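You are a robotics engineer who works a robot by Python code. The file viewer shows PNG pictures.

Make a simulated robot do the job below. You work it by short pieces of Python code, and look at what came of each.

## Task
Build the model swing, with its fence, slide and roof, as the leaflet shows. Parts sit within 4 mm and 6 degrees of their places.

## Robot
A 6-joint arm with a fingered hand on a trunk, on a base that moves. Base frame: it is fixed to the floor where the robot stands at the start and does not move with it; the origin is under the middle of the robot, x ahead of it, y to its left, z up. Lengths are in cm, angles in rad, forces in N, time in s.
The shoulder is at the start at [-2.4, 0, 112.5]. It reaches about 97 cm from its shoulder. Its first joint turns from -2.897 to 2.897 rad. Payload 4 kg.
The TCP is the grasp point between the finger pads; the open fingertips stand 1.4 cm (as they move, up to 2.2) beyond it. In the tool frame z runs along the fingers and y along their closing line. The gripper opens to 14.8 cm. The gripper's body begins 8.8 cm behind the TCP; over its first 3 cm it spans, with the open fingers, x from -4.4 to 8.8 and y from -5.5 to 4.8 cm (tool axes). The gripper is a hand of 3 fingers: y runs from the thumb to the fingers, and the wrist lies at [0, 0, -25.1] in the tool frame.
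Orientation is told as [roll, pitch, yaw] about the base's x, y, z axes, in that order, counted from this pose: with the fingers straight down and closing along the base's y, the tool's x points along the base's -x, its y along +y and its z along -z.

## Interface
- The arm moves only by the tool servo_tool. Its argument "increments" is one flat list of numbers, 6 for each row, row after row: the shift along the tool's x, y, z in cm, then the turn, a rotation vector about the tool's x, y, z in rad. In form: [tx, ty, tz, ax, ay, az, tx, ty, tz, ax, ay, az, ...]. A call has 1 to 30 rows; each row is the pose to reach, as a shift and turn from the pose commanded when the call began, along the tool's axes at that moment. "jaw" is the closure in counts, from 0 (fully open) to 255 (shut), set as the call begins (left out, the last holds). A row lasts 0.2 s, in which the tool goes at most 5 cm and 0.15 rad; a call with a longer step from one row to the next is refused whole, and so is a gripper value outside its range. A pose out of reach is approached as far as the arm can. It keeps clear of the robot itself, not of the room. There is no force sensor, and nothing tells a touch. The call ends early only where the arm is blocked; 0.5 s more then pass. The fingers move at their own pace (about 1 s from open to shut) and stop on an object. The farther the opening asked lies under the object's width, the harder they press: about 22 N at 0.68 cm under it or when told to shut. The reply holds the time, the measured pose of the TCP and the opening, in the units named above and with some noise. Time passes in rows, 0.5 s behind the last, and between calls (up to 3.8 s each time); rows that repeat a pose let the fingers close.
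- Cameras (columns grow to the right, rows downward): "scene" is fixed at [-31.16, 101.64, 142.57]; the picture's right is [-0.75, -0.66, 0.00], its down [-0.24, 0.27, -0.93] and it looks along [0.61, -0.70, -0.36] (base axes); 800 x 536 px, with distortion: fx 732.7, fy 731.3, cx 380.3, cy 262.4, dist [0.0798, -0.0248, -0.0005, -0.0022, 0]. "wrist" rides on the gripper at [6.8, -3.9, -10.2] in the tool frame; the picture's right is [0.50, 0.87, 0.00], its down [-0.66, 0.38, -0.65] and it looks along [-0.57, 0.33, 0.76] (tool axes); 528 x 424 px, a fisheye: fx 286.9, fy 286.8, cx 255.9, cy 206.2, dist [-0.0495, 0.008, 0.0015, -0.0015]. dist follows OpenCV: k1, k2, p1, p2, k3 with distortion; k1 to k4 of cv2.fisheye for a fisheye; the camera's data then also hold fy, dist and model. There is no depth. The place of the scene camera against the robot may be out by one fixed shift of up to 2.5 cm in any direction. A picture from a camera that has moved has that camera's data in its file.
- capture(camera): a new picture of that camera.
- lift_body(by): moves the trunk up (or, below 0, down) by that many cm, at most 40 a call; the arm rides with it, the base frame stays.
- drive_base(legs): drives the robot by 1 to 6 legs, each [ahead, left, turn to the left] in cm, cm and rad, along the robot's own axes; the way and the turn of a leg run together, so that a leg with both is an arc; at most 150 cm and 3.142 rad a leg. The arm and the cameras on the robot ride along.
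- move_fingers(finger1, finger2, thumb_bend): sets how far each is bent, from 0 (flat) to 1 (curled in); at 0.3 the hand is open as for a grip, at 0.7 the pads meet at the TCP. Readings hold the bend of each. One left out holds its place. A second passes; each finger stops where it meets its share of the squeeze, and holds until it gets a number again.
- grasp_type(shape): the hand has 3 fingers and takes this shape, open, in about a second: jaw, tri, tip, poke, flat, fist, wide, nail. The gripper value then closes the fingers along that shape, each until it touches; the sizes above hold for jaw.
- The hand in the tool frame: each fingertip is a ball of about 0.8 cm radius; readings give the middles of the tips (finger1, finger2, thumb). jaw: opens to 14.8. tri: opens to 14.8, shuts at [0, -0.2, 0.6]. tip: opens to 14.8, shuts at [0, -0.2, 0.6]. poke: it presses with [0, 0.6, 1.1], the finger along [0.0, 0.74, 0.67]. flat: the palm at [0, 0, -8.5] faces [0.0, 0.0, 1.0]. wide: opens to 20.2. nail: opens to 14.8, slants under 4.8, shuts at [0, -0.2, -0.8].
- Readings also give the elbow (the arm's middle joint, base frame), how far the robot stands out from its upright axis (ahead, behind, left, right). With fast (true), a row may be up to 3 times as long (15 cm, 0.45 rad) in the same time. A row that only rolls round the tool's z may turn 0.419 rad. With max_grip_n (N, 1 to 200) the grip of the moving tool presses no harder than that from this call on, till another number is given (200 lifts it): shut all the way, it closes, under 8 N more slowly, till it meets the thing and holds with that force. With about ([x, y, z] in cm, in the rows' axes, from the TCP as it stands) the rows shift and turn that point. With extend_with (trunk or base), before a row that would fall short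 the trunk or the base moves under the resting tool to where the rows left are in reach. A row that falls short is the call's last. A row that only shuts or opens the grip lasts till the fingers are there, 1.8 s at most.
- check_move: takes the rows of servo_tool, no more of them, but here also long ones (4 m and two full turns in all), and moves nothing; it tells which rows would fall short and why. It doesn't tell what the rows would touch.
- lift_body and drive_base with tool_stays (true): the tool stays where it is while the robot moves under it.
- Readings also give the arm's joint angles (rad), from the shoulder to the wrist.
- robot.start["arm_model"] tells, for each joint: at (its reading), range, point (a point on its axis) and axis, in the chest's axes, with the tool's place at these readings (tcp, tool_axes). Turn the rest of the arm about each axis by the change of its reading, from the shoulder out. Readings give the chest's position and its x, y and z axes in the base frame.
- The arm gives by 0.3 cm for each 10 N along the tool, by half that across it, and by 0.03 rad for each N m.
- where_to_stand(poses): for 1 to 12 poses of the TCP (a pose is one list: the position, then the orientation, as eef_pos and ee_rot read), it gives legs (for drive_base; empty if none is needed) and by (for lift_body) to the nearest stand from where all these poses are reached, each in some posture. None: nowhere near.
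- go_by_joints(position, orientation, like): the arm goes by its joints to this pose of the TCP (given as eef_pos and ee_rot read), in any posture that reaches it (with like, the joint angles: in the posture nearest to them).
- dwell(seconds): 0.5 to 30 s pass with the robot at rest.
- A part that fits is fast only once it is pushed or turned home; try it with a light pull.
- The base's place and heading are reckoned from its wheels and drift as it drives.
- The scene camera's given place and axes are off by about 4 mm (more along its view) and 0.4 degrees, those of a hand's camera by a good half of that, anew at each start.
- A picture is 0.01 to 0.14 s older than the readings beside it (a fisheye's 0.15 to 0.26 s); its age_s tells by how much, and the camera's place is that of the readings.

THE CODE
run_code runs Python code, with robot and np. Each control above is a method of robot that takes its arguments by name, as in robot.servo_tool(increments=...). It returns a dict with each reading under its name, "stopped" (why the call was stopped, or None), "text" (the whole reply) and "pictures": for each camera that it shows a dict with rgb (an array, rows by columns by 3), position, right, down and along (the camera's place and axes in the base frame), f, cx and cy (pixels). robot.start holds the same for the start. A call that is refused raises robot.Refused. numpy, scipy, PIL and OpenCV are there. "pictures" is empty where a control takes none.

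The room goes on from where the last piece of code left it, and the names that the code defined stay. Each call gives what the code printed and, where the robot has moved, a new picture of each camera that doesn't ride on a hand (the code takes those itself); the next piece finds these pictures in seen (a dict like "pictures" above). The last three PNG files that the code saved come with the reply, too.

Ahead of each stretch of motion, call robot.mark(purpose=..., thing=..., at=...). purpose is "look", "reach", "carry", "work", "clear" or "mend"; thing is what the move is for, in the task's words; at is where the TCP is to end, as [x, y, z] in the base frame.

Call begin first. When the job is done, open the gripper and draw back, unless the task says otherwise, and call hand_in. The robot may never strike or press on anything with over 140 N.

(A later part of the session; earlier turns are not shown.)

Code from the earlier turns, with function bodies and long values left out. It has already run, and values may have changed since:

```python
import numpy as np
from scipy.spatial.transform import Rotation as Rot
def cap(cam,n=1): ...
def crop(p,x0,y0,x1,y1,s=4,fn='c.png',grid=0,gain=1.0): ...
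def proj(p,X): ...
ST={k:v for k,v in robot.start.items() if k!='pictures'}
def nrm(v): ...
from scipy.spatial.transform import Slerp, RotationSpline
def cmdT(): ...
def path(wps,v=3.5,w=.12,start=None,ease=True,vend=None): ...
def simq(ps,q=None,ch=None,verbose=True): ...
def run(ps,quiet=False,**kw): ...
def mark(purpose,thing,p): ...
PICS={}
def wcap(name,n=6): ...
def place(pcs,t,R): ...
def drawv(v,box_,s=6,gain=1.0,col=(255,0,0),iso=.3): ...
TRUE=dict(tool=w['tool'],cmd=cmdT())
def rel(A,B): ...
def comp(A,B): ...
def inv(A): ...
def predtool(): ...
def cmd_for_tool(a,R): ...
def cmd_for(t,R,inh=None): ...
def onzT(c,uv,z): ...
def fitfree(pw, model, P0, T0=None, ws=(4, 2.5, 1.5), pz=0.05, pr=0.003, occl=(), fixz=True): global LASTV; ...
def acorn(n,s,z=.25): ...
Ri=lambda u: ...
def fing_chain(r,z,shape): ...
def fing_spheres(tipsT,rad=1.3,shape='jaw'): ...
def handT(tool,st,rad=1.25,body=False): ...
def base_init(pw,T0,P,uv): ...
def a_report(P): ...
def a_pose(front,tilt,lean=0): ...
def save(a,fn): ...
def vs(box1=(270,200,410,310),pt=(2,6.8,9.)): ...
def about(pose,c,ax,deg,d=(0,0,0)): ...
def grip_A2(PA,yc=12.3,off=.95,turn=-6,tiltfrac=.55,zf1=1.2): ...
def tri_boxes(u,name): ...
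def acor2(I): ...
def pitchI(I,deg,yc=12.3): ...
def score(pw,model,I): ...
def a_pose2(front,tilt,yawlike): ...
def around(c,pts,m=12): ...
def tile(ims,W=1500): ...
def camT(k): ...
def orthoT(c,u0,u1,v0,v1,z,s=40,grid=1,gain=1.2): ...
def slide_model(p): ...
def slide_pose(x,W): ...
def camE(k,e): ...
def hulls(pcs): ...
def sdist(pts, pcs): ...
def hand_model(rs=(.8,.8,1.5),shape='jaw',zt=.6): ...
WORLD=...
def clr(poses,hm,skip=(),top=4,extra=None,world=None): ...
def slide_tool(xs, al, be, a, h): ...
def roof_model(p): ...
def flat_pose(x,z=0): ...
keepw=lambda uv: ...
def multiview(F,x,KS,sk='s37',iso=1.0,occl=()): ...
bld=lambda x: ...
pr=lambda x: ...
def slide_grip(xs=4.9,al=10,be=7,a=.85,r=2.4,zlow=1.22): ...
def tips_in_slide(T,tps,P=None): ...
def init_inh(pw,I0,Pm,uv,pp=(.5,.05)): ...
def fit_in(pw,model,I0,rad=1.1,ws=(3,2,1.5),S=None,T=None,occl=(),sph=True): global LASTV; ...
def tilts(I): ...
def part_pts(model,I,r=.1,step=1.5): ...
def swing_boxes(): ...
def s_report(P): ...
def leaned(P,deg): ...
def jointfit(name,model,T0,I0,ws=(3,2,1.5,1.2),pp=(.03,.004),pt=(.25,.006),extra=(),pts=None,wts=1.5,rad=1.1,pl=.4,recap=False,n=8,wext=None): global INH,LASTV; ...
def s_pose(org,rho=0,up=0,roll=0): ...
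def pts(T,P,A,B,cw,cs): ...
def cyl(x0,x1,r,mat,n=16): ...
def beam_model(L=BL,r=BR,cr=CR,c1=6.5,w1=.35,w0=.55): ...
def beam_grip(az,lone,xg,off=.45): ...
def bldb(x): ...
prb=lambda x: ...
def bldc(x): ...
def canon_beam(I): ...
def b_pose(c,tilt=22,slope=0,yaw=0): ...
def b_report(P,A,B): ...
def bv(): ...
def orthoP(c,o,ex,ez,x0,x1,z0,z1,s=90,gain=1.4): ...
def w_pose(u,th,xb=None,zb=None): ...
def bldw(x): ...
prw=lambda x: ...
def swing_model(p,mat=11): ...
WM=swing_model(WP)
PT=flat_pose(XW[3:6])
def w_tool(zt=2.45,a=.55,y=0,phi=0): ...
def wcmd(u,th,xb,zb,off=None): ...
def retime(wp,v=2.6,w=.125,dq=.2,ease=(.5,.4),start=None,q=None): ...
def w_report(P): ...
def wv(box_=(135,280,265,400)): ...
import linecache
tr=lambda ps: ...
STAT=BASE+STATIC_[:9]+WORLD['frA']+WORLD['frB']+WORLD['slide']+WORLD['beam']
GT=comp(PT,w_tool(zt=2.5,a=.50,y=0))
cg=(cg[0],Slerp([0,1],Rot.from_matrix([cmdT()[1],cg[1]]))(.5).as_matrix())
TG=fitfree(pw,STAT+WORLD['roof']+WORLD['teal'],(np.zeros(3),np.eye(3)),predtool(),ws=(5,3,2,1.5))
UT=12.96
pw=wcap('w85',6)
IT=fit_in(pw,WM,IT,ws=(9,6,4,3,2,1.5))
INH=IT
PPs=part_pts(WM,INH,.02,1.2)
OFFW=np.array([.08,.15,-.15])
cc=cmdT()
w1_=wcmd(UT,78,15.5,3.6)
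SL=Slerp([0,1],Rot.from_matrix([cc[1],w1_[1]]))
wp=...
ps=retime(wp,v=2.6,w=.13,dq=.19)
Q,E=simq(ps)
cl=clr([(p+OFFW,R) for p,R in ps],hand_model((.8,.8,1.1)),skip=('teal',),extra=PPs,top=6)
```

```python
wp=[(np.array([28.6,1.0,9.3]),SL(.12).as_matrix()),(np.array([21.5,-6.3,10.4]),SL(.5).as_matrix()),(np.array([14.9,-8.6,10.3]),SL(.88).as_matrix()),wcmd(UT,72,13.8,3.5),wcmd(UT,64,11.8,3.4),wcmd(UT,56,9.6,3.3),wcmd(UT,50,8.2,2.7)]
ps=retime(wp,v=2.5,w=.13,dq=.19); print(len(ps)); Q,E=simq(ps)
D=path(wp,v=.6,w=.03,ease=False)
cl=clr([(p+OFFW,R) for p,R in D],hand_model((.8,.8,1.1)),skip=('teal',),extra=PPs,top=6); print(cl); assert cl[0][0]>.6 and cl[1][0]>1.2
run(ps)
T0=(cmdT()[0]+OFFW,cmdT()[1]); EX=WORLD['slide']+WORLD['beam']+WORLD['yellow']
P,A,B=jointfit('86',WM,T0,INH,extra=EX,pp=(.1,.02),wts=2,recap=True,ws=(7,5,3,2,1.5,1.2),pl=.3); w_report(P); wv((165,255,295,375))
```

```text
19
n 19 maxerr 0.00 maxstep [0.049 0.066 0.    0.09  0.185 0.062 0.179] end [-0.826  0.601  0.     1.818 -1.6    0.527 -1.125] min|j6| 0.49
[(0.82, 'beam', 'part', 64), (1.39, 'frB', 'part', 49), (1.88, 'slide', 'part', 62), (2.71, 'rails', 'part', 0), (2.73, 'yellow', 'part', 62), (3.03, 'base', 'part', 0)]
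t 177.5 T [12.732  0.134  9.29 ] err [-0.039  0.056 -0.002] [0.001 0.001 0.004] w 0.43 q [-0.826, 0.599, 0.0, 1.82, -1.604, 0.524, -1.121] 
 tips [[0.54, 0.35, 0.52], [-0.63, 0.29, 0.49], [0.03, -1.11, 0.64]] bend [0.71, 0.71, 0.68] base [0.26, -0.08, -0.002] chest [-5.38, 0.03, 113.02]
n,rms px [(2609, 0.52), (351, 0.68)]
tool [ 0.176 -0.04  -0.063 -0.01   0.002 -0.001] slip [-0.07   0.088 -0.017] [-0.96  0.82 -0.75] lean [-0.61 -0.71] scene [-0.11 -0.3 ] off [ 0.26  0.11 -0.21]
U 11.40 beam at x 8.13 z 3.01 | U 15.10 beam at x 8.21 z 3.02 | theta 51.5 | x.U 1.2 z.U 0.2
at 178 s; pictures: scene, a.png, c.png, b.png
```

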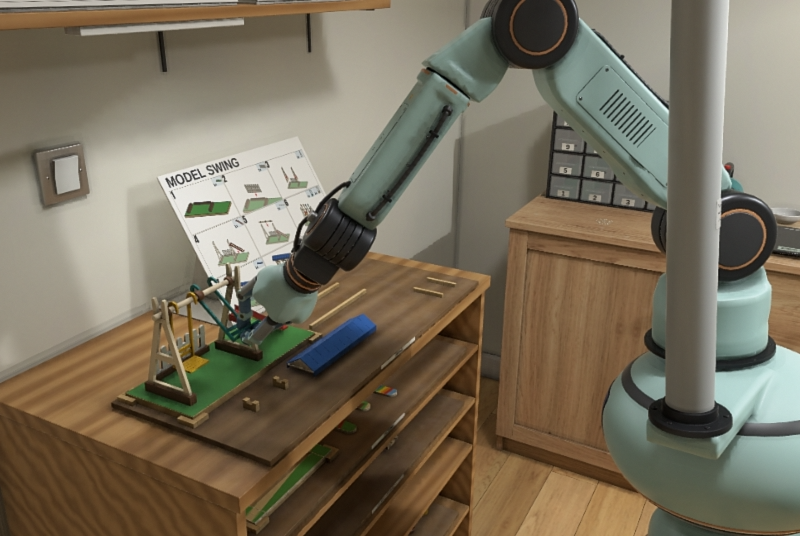

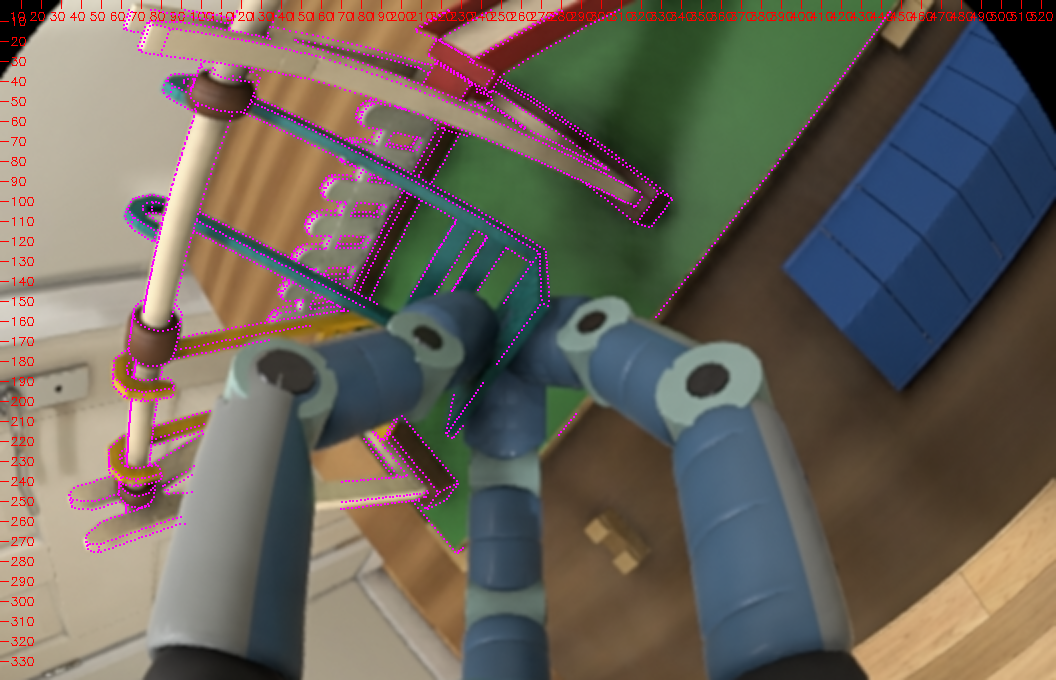

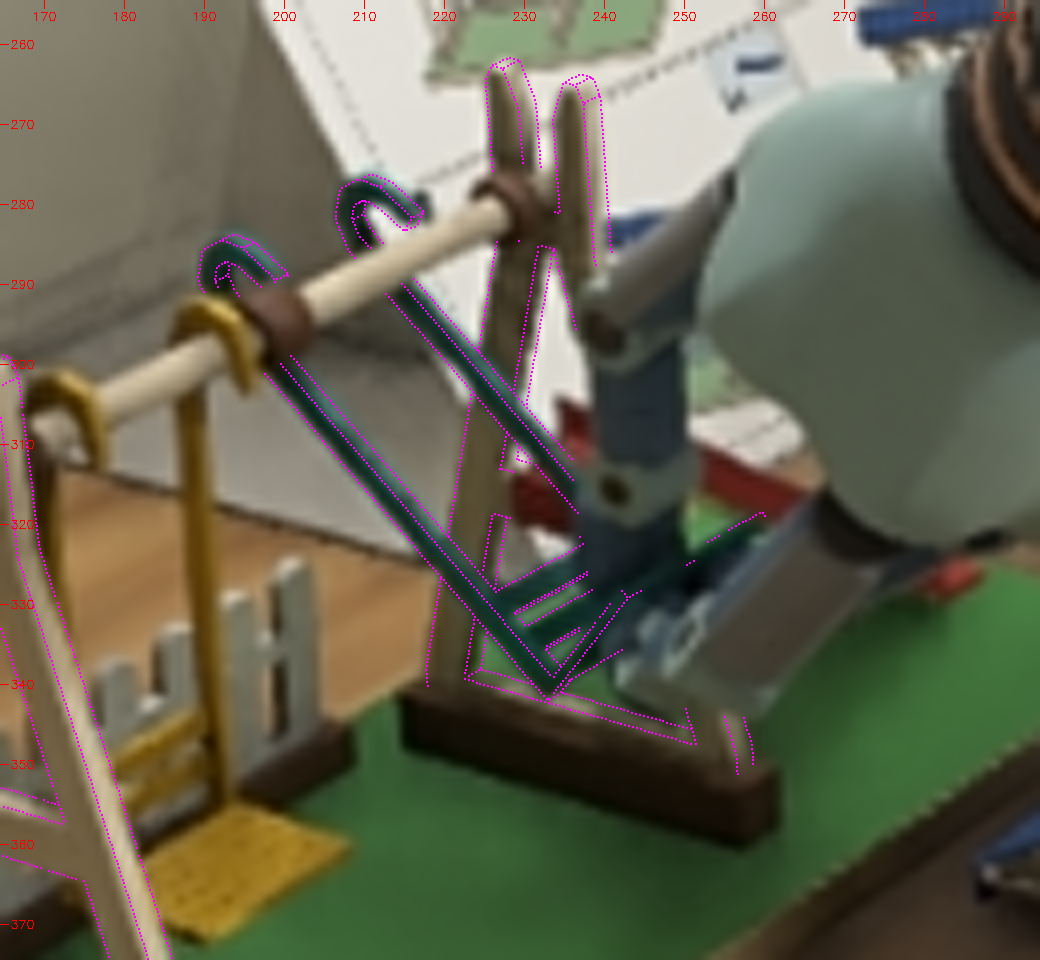

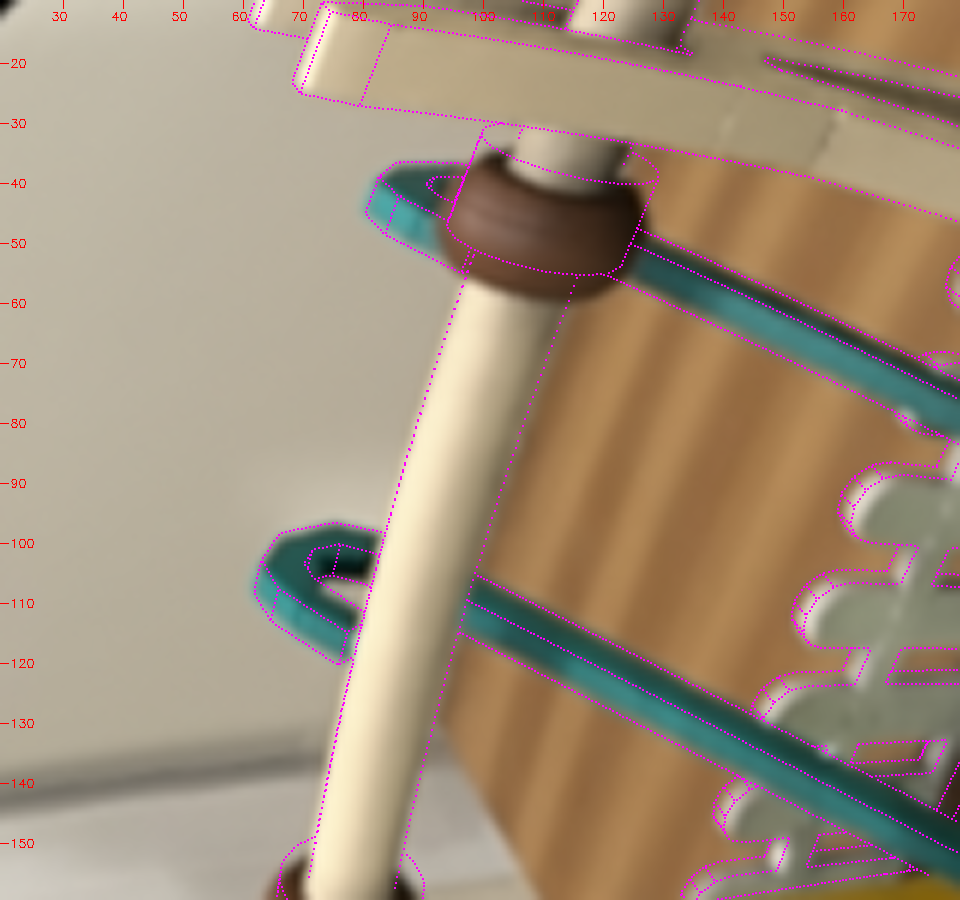

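```python
UT=12.9
wp=[cmd_for(*w_pose(UT+.04,48.5,8.25,1.8)),cmd_for(*w_pose(UT,46,8.55,.88))]
ps=retime(wp,v=.8,w=.05); print(len(ps)); simq(ps); off=TRUE['tool'][0]-cmdT()[0]
cl=clr([(p+off,R) for p,R in ps],hand_model((.8,.8,1.1)),skip=('teal',),top=3); print(cl); assert cl[0][0]>.7
run(ps)
P,A,B=jointfit('87',WM,predtool(),INH,extra=EX,pp=(.1,.02),wts=2,recap=True,ws=(5,3,2,1.5,1.2),pl=.3); w_report(P); wv((165,255,295,375))
```

```text
4
n 4 maxerr 0.00 maxstep [0.013 0.005 0.    0.031 0.08  0.034 0.089] end [-0.863  0.589  0.     1.902 -1.824  0.617 -0.892] min|j6| 0.52
[(4.19, 'frB', 'th.2', 0), (4.59, 'beam', 'th.1', 0), (4.78, 'yellow', 'body', 0)]
t 178.8 T [12.504 -1.187  9.92 ] err [-0.099 -0.05  -0.024] [0.004 0.003 0.001] w 0.37 q [-0.866, 0.588, 0.0, 1.904, -1.831, 0.618, -0.881] 
 tips [[0.68, 0.32, 0.55], [-0.63, 0.29, 0.49], [0.03, -1.11, 0.64]] bend [0.71, 0.71, 0.69] base [0.26, -0.08, -0.002] chest [-5.39, 0.03, 113.02]
n,rms px [(2406, 0.54), (384, 0.55)]
tool [ 0.024 -0.092  0.01   0.005  0.008  0.003] slip [-0.007  0.041 -0.053] [-0.49 -0.52  0.76] lean [-0.25 -0.16] scene [-0.38  0.21] off [ 0.28  0.02 -0.2 ]
U 10.95 beam at x 8.62 z 0.88 | U 14.65 beam at x 8.58 z 0.92 | theta 46.2 | x.U -0.7 z.U 0.6
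at 179 s; pictures: scene, a.png, c.png, b.png
```

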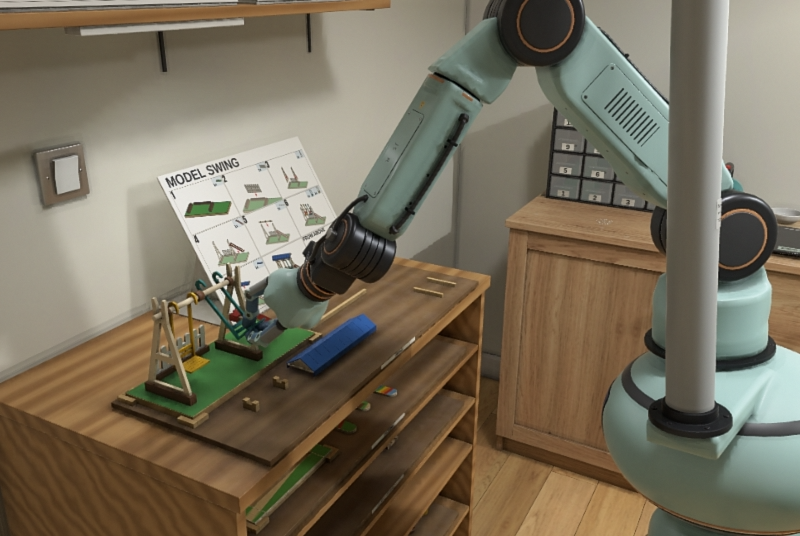

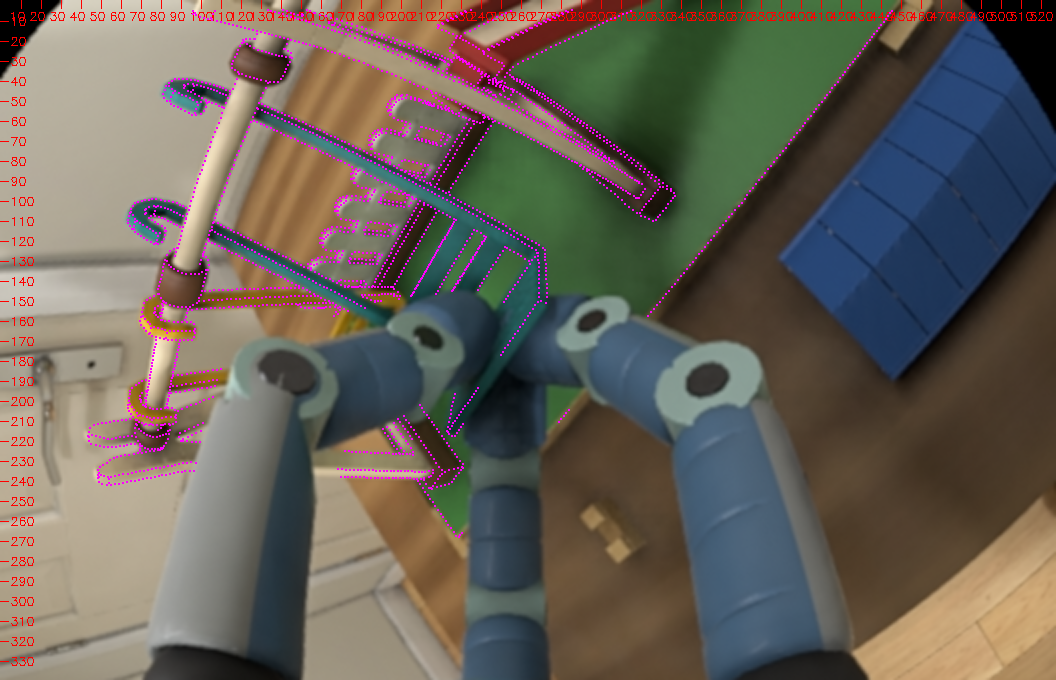

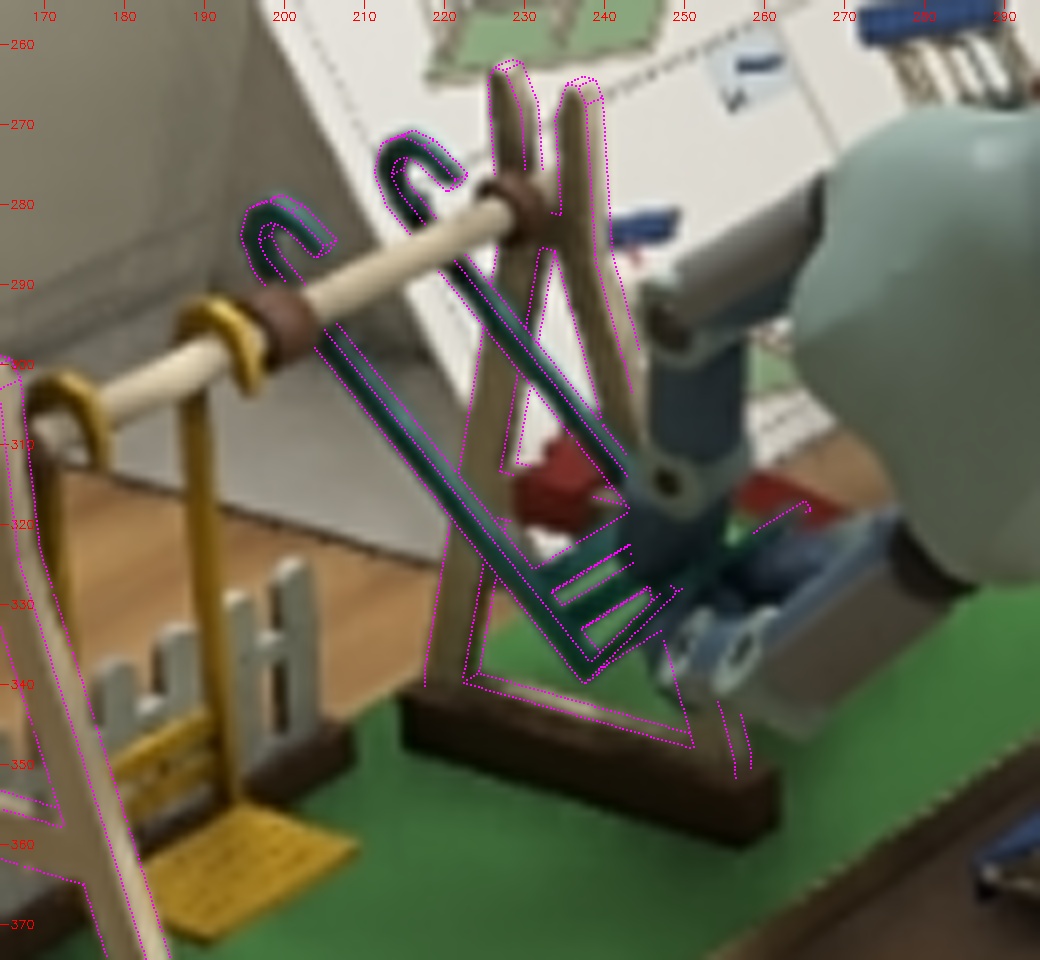

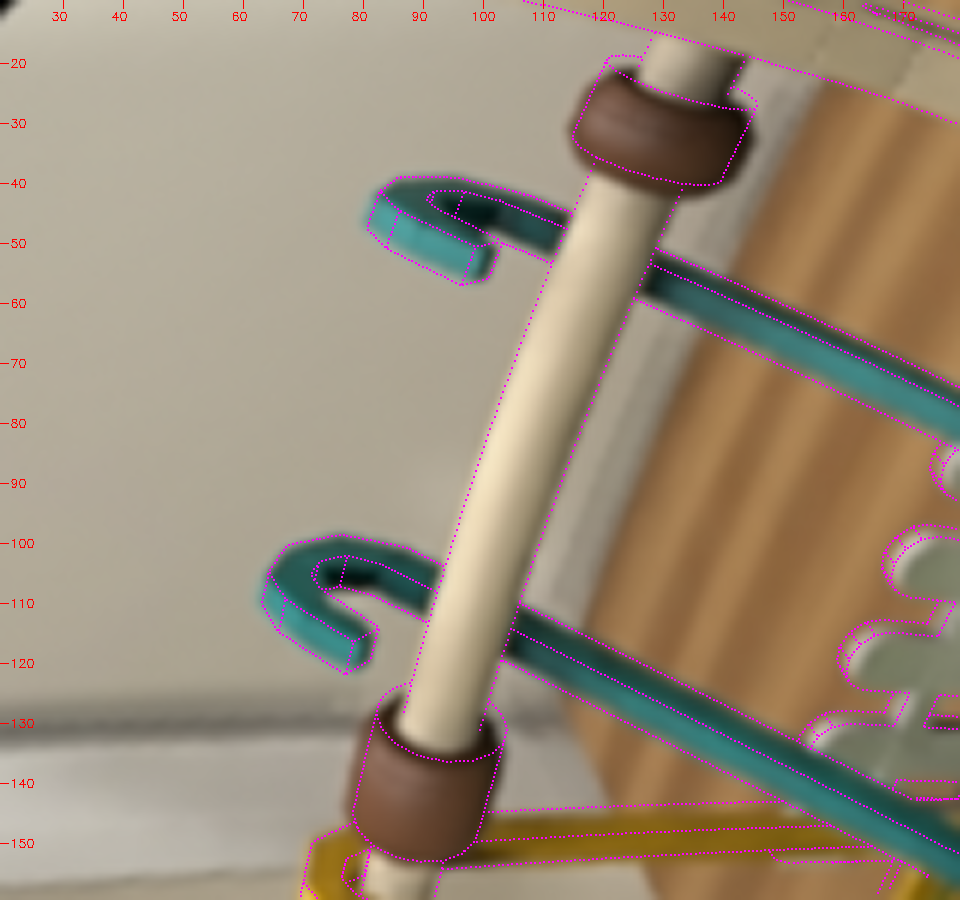

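```python
wp=[cmd_for(*w_pose(UT,45,9.2,.88)),cmd_for(*w_pose(UT,41,9.7,.92))]+[cmd_for(*w_pose(UT,t,9.78,.93)) for t in (35,29,23,17,13.5)]
ps=retime(wp,v=1.1,w=.07,dq=.13); print(len(ps)); simq(ps)
off=TRUE['tool'][0]-cmdT()[0]+[0,.08,-.1]; cl=clr([(p+off,R) for p,R in ps],hand_model((.8,.8,1.1)),skip=('teal',),top=4); print(cl)
ce=ps[-1]; back=[(ce[0]+[0,-d,0.05*d],ce[1]) for d in (0,.5,1.4,2.6,3.8,4.6)]
print(clr([(p+off,R) for p,R in back],hand_model((1.65,)*3),skip=('teal',),top=4))
assert cl[0][0]>.6
run(ps)
P,A,B=jointfit('88',WM,predtool(),INH,extra=EX,pp=(.1,.02),wts=2,recap=True,ws=(7,5,3,2,1.5,1.2),pl=.3); w_report(P); wv((165,255,295,375))
```

```text
10
n 10 maxerr 0.00 maxstep [0.008 0.051 0.    0.031 0.108 0.084 0.125] end [-0.862  0.976  0.     1.847 -2.389  1.307 -0.275] min|j6| 0.62
[(1.0, 'blocks', 'f2.0', 9), (1.41, 'base', 'f1.1', 9), (1.65, 'frB', 'f1.1', 9), (1.84, 'roof', 'f1.0', 9)]
[(0.38, 'blocks', 'f2.0', 2), (0.61, 'roof', 'f1.0', 3), (0.95, 'base', 'f1.1', 0), (1.26, 'frB', 'f1.2', 0)]
t 181.4 T [12.33   2.267  5.31 ] err [-0.242 -0.111  0.08 ] [0.005 0.005 0.002] w 0.4 q [-0.864, 0.976, 0.0, 1.847, -2.391, 1.312, -0.271] 
 tips [[0.65, 0.36, 0.37], [-0.57, 0.32, 0.49], [0.03, -1.11, 0.64]] bend [0.71, 0.71, 0.69] base [0.26, -0.08, -0.002] chest [-5.39, 0.01, 113.02]
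n,rms px [(2353, 0.56), (389, 0.71)]
tool [-0.189  0.031 -0.11   0.012  0.003 -0.011] slip [ 0.031 -0.083  0.004] [-0.8   0.24  0.05] lean [-0.23 -0.37] scene [ 0.17 -0.13] off [ 0.09  0.05 -0.31]
U 10.95 beam at x 9.85 z 0.93 | U 14.66 beam at x 9.87 z 0.91 | theta 13.6 | x.U 0.3 z.U -0.2
at 181 s; pictures: scene, a.png, c.png, b.png
```

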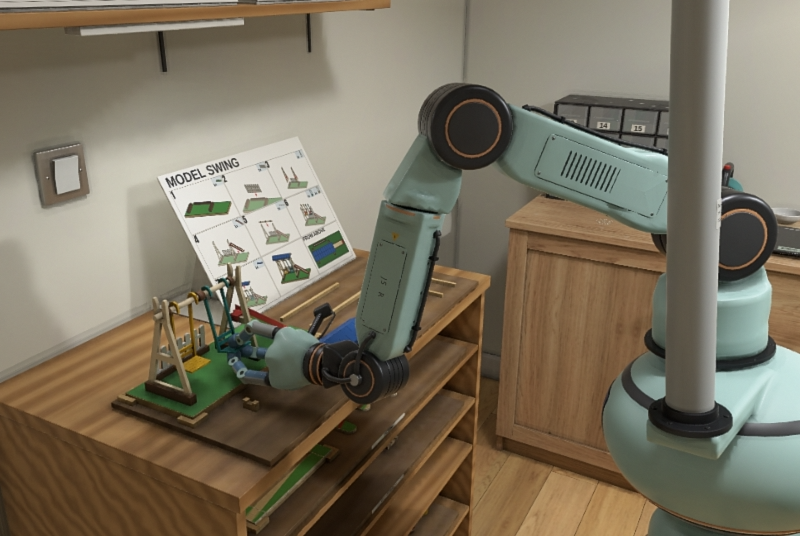

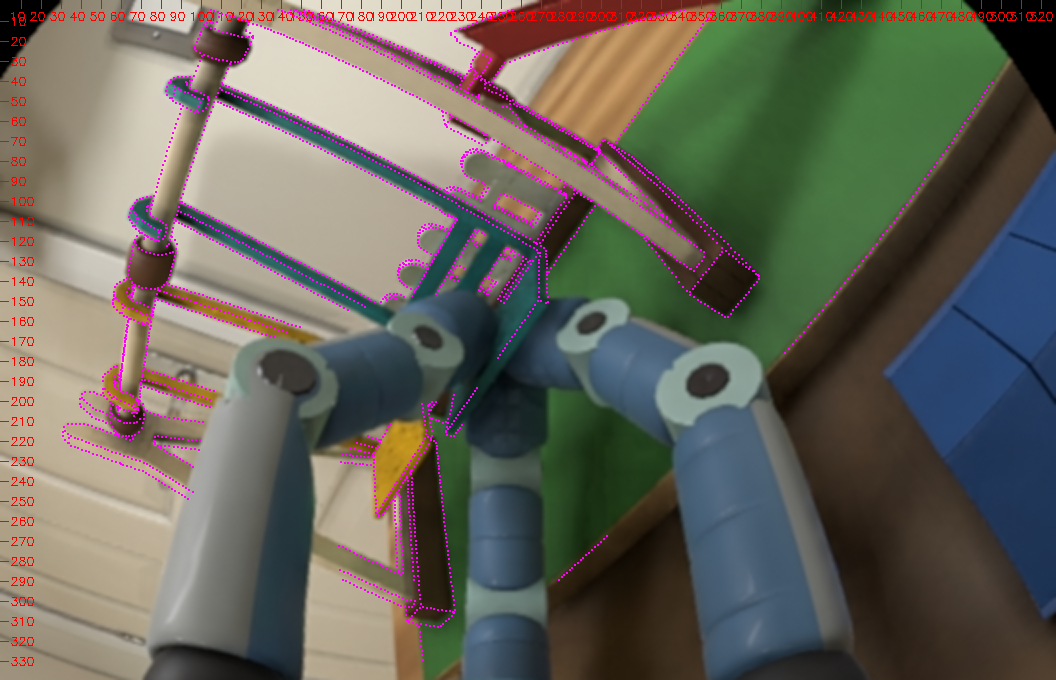

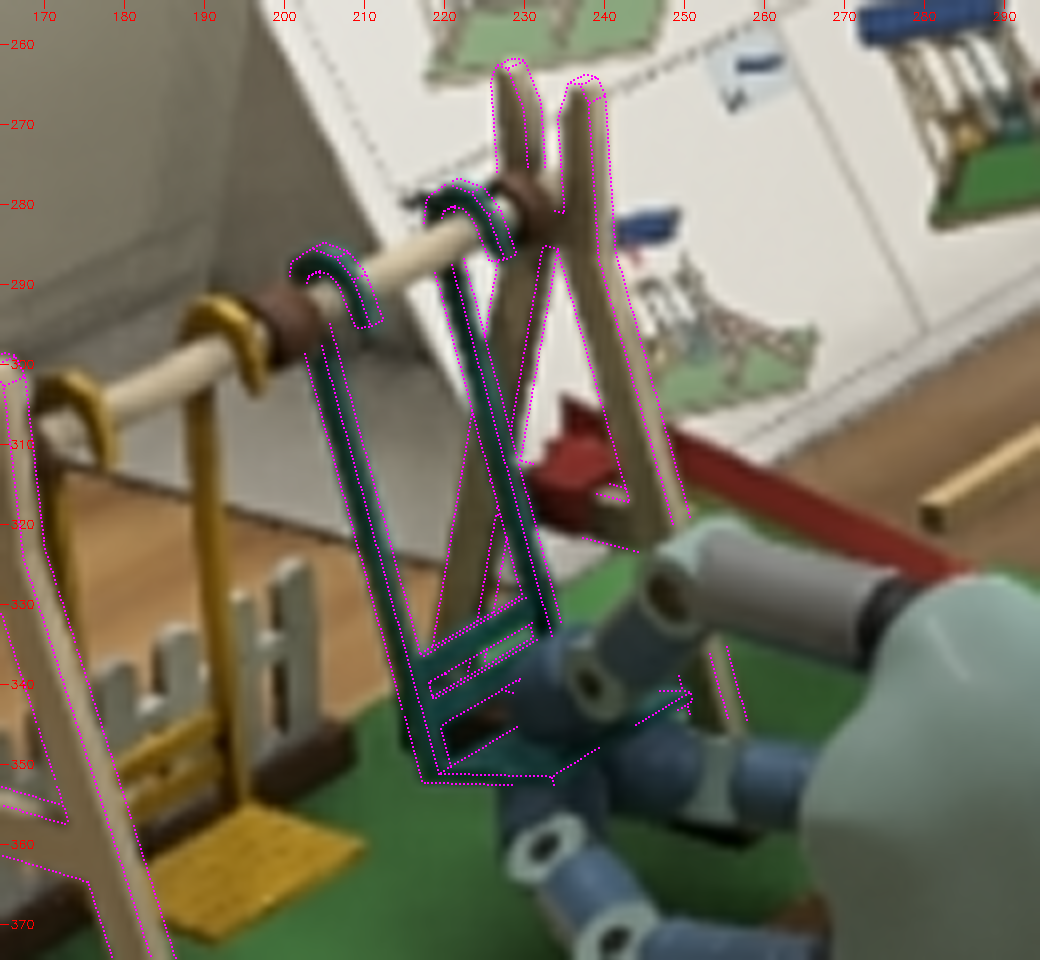

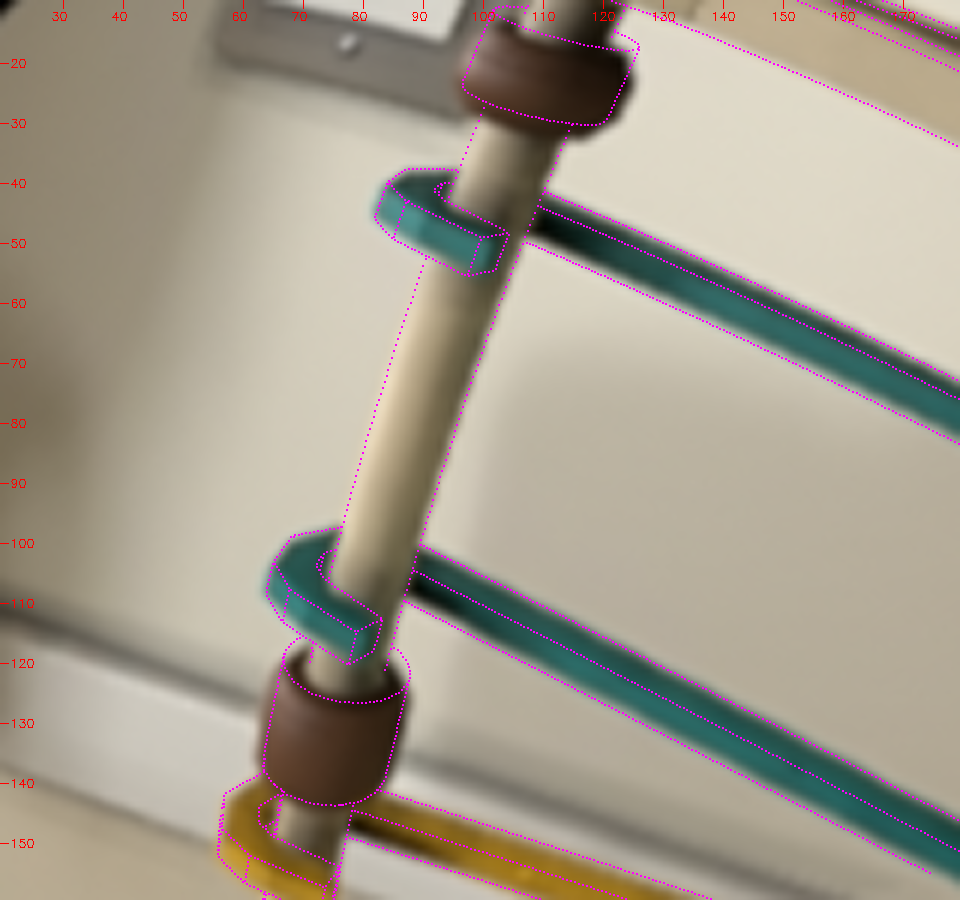

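```python
print([(p['V'].min(0).round(2)[0],p['V'].max(0).round(2)[0]) for p in WORLD['beam']])
cc=cmdT(); off=TRUE['tool'][0]-cc[0]
back=[(cc[0]+[0,-d,h],cc[1]) for d,h in ((0,0),(.5,.04),(1.4,.16),(2.6,.5),(3.8,1.1),(4.5,1.6))]
c_=clr([(p+off,R) for p,R in back],hand_model((1.65,)*3),skip=('teal',),top=4); print(c_); assert c_[0][0]>.45
mark('clear','teal swing',back[-1][0])
run([cc]+back,jaw=226)
pw=wcap('w89',6); PICS['s89']=cap('scene',6)
PTh=w_pose(12.82,0.); T0=predtool(); I0=rel(T0,PTh)
P,A,B=jointfit('89',WM,T0,I0,extra=EX+WORLD['roof'],pp=(.5,.06),wts=2,ws=(7,5,3,2,1.5,1.2),pl=.3); w_report(P); wv((145,255,275,385))
```

```text
[(np.float64(0.69), np.float64(18.41)), (np.float64(8.97), np.float64(10.13)), (np.float64(15.78), np.float64(16.46)), (np.float64(2.64), np.float64(3.32))]
[(0.46, 'blocks', 'f2.0', 2), (0.97, 'roof', 'f1.0', 3), (1.08, 'base', 'f1.1', 0), (1.42, 'frB', 'f1.1', 0)]
t 183.9 T [12.478 -2.171  6.92 ] err [-0.094 -0.049  0.09 ] [0.003 0.002 0.001] w 1.75 q [-0.929, 0.913, 0.0, 1.984, -2.337, 1.375, -0.23] 
 tips [[1.4, 0.79, 0.46], [-1.45, 0.82, 0.6], [-0.02, -1.76, 0.66]] bend [0.66, 0.66, 0.65] base [0.26, -0.08, -0.002] chest [-5.38, 0.03, 113.02]
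n,rms px [(2273, 0.53), (395, 0.68)]
tool [ 0.029  0.026 -0.092 -0.006 -0.005  0.004] slip [-0.067  0.34   0.455] [2.28 0.49 0.18] lean [-0.18 -0.49] scene [-0.03  0.26] off [ 0.12  0.08 -0.4 ]
U 10.95 beam at x 9.76 z 0.95 | U 14.65 beam at x 9.77 z 0.98 | theta -1.9 | x.U 0.2 z.U 0.4
at 184 s; pictures: scene, a.png, c.png, b.png
```

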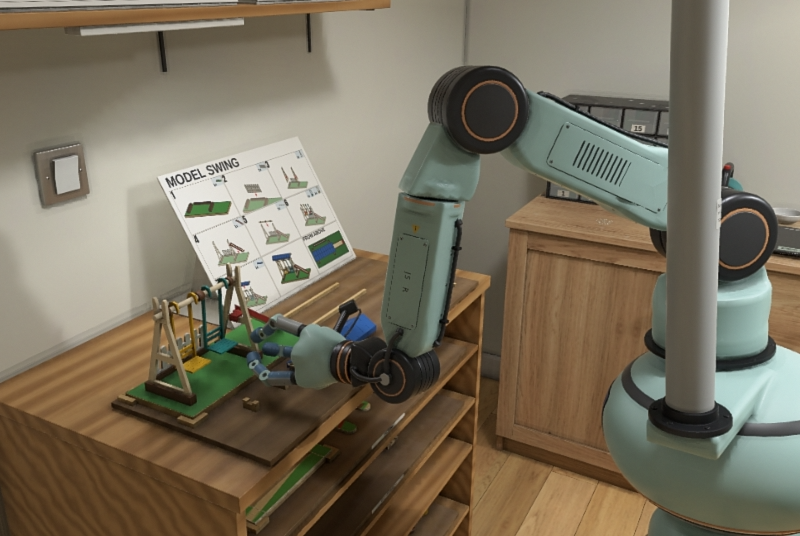

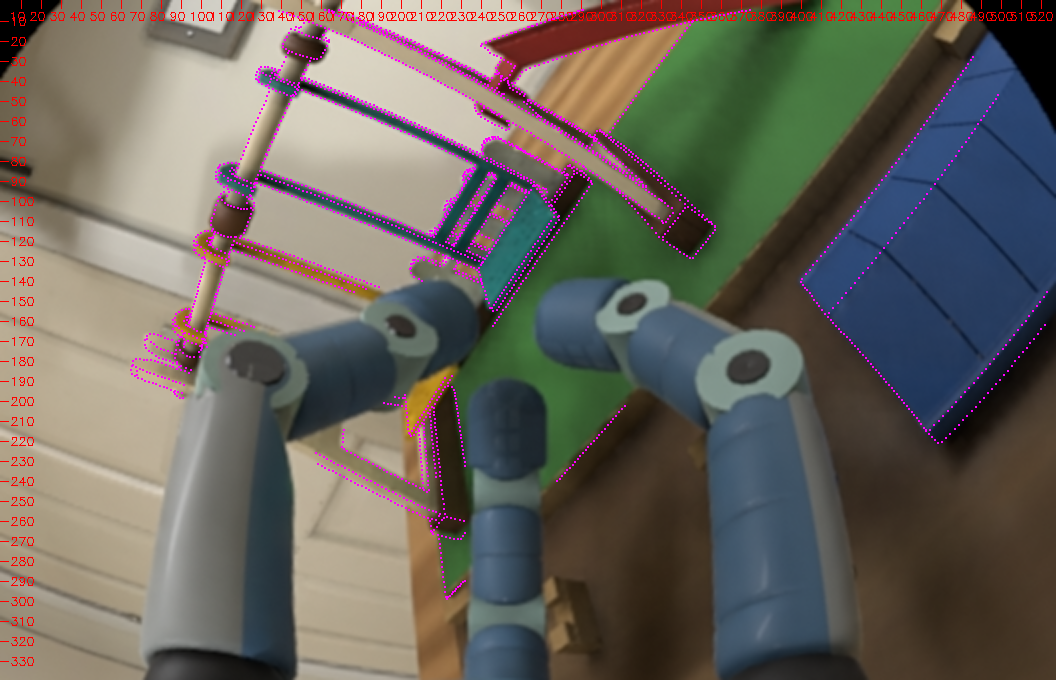

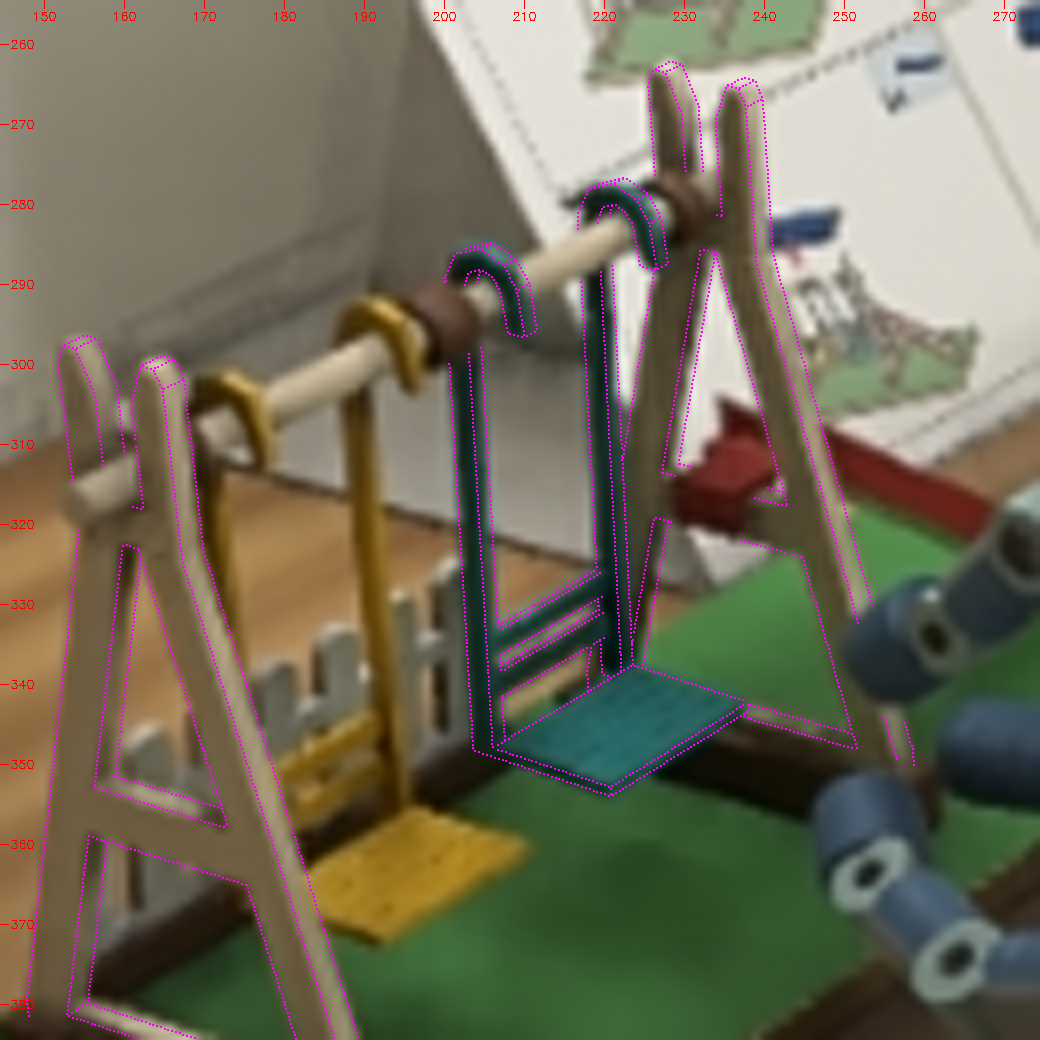

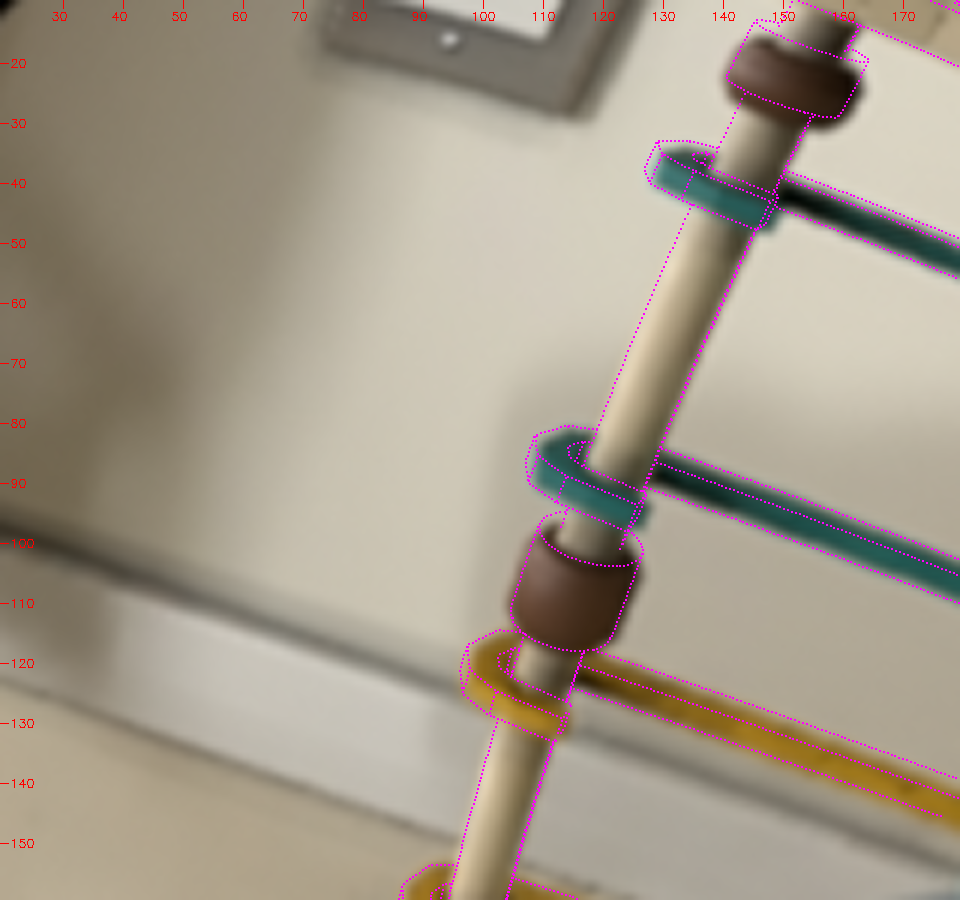

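```python
PT_home=P; WORLD['teal']=place(WM,*P)
print(list(PICS.keys()))
ks=sorted([k for k in linecache.cache if k.startswith('code')],key=lambda s:int(s[4:]) if s[4:].isdigit() else -1)
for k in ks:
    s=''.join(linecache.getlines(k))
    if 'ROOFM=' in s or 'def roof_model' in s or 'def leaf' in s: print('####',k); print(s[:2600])
```

```text
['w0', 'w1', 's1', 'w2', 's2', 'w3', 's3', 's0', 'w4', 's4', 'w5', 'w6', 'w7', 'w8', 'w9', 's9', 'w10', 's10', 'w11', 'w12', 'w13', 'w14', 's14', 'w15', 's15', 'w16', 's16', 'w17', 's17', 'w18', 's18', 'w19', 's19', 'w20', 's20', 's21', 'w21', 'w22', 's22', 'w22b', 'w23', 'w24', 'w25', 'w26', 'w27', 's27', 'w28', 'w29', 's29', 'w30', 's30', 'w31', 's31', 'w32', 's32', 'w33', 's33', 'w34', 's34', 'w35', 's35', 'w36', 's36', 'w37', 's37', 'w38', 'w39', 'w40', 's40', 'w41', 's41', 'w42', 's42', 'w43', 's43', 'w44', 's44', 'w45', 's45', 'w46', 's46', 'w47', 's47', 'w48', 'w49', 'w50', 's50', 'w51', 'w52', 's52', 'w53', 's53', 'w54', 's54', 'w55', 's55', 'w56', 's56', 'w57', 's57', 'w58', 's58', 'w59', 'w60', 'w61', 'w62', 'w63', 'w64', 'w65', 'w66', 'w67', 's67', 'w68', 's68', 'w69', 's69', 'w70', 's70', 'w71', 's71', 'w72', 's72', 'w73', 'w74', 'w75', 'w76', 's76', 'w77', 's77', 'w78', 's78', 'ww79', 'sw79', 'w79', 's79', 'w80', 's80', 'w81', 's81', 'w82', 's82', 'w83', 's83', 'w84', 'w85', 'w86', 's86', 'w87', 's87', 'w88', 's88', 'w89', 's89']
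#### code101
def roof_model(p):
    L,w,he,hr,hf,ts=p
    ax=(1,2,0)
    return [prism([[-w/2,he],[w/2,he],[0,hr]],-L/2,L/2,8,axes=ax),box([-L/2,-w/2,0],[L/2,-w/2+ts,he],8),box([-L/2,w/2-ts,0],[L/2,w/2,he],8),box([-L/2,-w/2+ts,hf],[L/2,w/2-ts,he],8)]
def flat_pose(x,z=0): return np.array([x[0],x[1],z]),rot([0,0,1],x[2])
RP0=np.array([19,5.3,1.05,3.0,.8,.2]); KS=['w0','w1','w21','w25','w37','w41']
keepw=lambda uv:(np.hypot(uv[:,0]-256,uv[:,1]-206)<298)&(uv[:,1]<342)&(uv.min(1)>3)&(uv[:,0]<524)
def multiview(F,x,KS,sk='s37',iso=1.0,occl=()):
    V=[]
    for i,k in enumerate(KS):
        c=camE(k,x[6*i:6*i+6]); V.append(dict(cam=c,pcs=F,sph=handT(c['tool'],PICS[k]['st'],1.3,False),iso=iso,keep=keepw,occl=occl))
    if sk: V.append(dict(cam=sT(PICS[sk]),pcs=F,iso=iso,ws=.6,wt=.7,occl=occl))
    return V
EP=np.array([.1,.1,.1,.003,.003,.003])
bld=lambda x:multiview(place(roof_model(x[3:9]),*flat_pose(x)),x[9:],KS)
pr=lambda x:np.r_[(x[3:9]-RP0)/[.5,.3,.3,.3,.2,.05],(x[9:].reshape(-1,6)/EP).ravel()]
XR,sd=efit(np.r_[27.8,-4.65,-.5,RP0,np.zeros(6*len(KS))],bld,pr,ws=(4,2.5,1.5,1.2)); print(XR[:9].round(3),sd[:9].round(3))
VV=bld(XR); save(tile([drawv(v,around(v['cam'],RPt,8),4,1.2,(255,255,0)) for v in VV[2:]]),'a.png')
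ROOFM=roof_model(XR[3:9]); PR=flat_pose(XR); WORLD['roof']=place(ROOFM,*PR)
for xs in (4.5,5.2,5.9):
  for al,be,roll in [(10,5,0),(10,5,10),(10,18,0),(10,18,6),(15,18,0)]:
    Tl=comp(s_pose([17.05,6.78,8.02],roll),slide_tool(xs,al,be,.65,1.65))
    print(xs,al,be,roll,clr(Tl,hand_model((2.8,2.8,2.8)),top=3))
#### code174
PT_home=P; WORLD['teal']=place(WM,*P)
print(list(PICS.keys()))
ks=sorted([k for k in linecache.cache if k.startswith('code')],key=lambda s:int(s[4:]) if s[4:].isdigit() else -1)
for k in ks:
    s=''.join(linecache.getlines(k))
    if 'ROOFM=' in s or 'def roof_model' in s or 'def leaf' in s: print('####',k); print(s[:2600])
at 184 s; pictures: none, as the robot has not moved
```

```python
import cv2
LO=np.array([27.5,16,0.]); LX=np.array([1.,0,0]); LY=nrm(np.array([0,14.8,25.6]))
def leafimg(c,x0,x1,y0,y1,s=60):
    xs=np.arange(x0,x1,1/s); ys=np.arange(y1,y0,-1/s); X,Y=np.meshgrid(xs,ys); Pn=LO+X[...,None]*LX+Y[...,None]*LY
    uv=proj(c,Pn.reshape(-1,3)).reshape(X.shape+(2,)).astype(np.float32)
    return cv2.remap(np.clip(c['rgb'],0,255).astype(np.uint8),uv[...,0],uv[...,1],cv2.INTER_CUBIC)
sc=[]
for k in PICS:
    if not k.startswith('w') or k.startswith('ww'): continue
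    try: c=camT(k)
    except Exception as e: continue
    out=[]
    for x in (7,21,35):
        Pn=np.array([LO+x*LX+5*LY,LO+(x+1)*LX+5*LY,LO+x*LX+6*LY]); uv=proj(c,Pn); fw=(Pn[0]-c['position'])@c['along']>0
        a=abs(np.cross(np.r_[uv[1]-uv[0],0],np.r_[uv[2]-uv[0],0])[2])**.5
        out.append((round(a,1),uv[0].round().astype(int).tolist()) if fw and keepw(uv[:1])[0] else None)
    if any(out): print(k,out)
```

```text
w0 [(np.float64(4.4), [150, 247]), (np.float64(4.1), [94, 231]), (np.float64(3.6), [47, 215])]
w1 [(np.float64(7.7), [75, 236]), None, None]
w2 [(np.float64(9.0), [439, 201]), (np.float64(12.5), [298, 200]), (np.float64(10.8), [131, 200])]
w3 [(np.float64(6.3), [470, 293]), (np.float64(8.8), [377, 309]), (np.float64(10.0), [243, 317])]
w4 [None, None, (np.float64(17.2), [497, 148])]
w21 [(np.float64(7.3), [422, 307]), (np.float64(7.2), [320, 339]), None]
w22 [(np.float64(7.6), [463, 325]), None, None]
w22b [(np.float64(7.6), [463, 325]), None, None]
w23 [(np.float64(7.6), [466, 334]), None, None]
w24 [(np.float64(7.6), [466, 338]), None, None]
w27 [(np.float64(7.6), [462, 322]), None, None]
w28 [(np.float64(7.6), [462, 322]), None, None]
w37 [(np.float64(6.2), [301, 335]), (np.float64(10.8), [224, 282]), (np.float64(15.3), [86, 166])]
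w38 [None, (np.float64(11.6), [220, 326]), (np.float64(18.0), [53, 207])]
w39 [None, (np.float64(11.5), [221, 328]), (np.float64(17.9), [55, 210])]
w40 [(np.float64(6.3), [303, 339]), (np.float64(11.1), [225, 286]), (np.float64(15.9), [82, 166])]
w41 [(np.float64(6.5), [293, 304]), (np.float64(10.5), [215, 239]), (np.float64(13.1), [95, 123])]
w52 [(np.float64(8.8), [250, 165]), (np.float64(5.7), [242, 252]), (np.float64(3.8), [237, 302])]
w53 [(np.float64(8.6), [244, 194]), (np.float64(5.6), [236, 279]), (np.float64(3.7), [232, 327])]
w54 [(np.float64(8.5), [279, 214]), (np.float64(5.5), [279, 297]), None]
w55 [(np.float64(8.5), [287, 215]), (np.float64(5.5), [286, 299]), None]
w56 [(np.float64(8.4), [291, 217]), (np.float64(5.4), [291, 300]), None]
w57 [(np.float64(8.4), [291, 217]), (np.float64(5.4), [291, 300]), None]
w58 [(np.float64(7.1), [428, 324]), None, None]
w67 [(np.float64(5.2), [197, 247]), (np.float64(3.7), [168, 287]), (np.float64(2.7), [151, 313])]
w68 [(np.float64(5.3), [197, 260]), (np.float64(3.7), [168, 299]), (np.float64(2.7), [150, 323])]
w69 [(np.float64(5.4), [200, 269]), (np.float64(3.7), [170, 304]), (np.float64(2.7), [151, 327])]
w70 [(np.float64(5.4), [201, 269]), (np.float64(3.7), [171, 306]), (np.float64(2.7), [152, 328])]
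w71 [(np.float64(5.4), [201, 270]), (np.float64(3.7), [171, 306]), (np.float64(2.7), [152, 329])]
w82 [(np.float64(12.2), [108, 247]), None, None]
w83 [(np.float64(13.2), [94, 288]), None, None]
w84 [(np.float64(13.2), [94, 289]), None, None]
w85 [(np.float64(12.3), [109, 256]), None, None]
at 184 s; pictures: none, as the robot has not moved
```

```python
ims=[leafimg(camT(k),-1,43,-.5,11,34) for k in ('w2','w41','w37')]
save(np.vstack(ims),'a.png')
ims=[leafimg(camT('w2'),0,14,0,9.5,52),leafimg(camT('w2'),14,28,0,9.5,52),leafimg(camT('w82'),0,14,0,9.5,52),leafimg(camT('w41'),14,28,0,9.5,52)]
save(np.vstack([np.hstack(ims[:2]),np.hstack(ims[2:])]),'b.png')
ims=[leafimg(camT(k),28,42,0,9.5,52) for k in ('w2','w37','w38','w41')]
save(np.vstack([np.hstack(ims[:2]),np.hstack(ims[2:])]),'c.png')
```

```text
at 184 s; pictures: a.png, b.png, c.png
```

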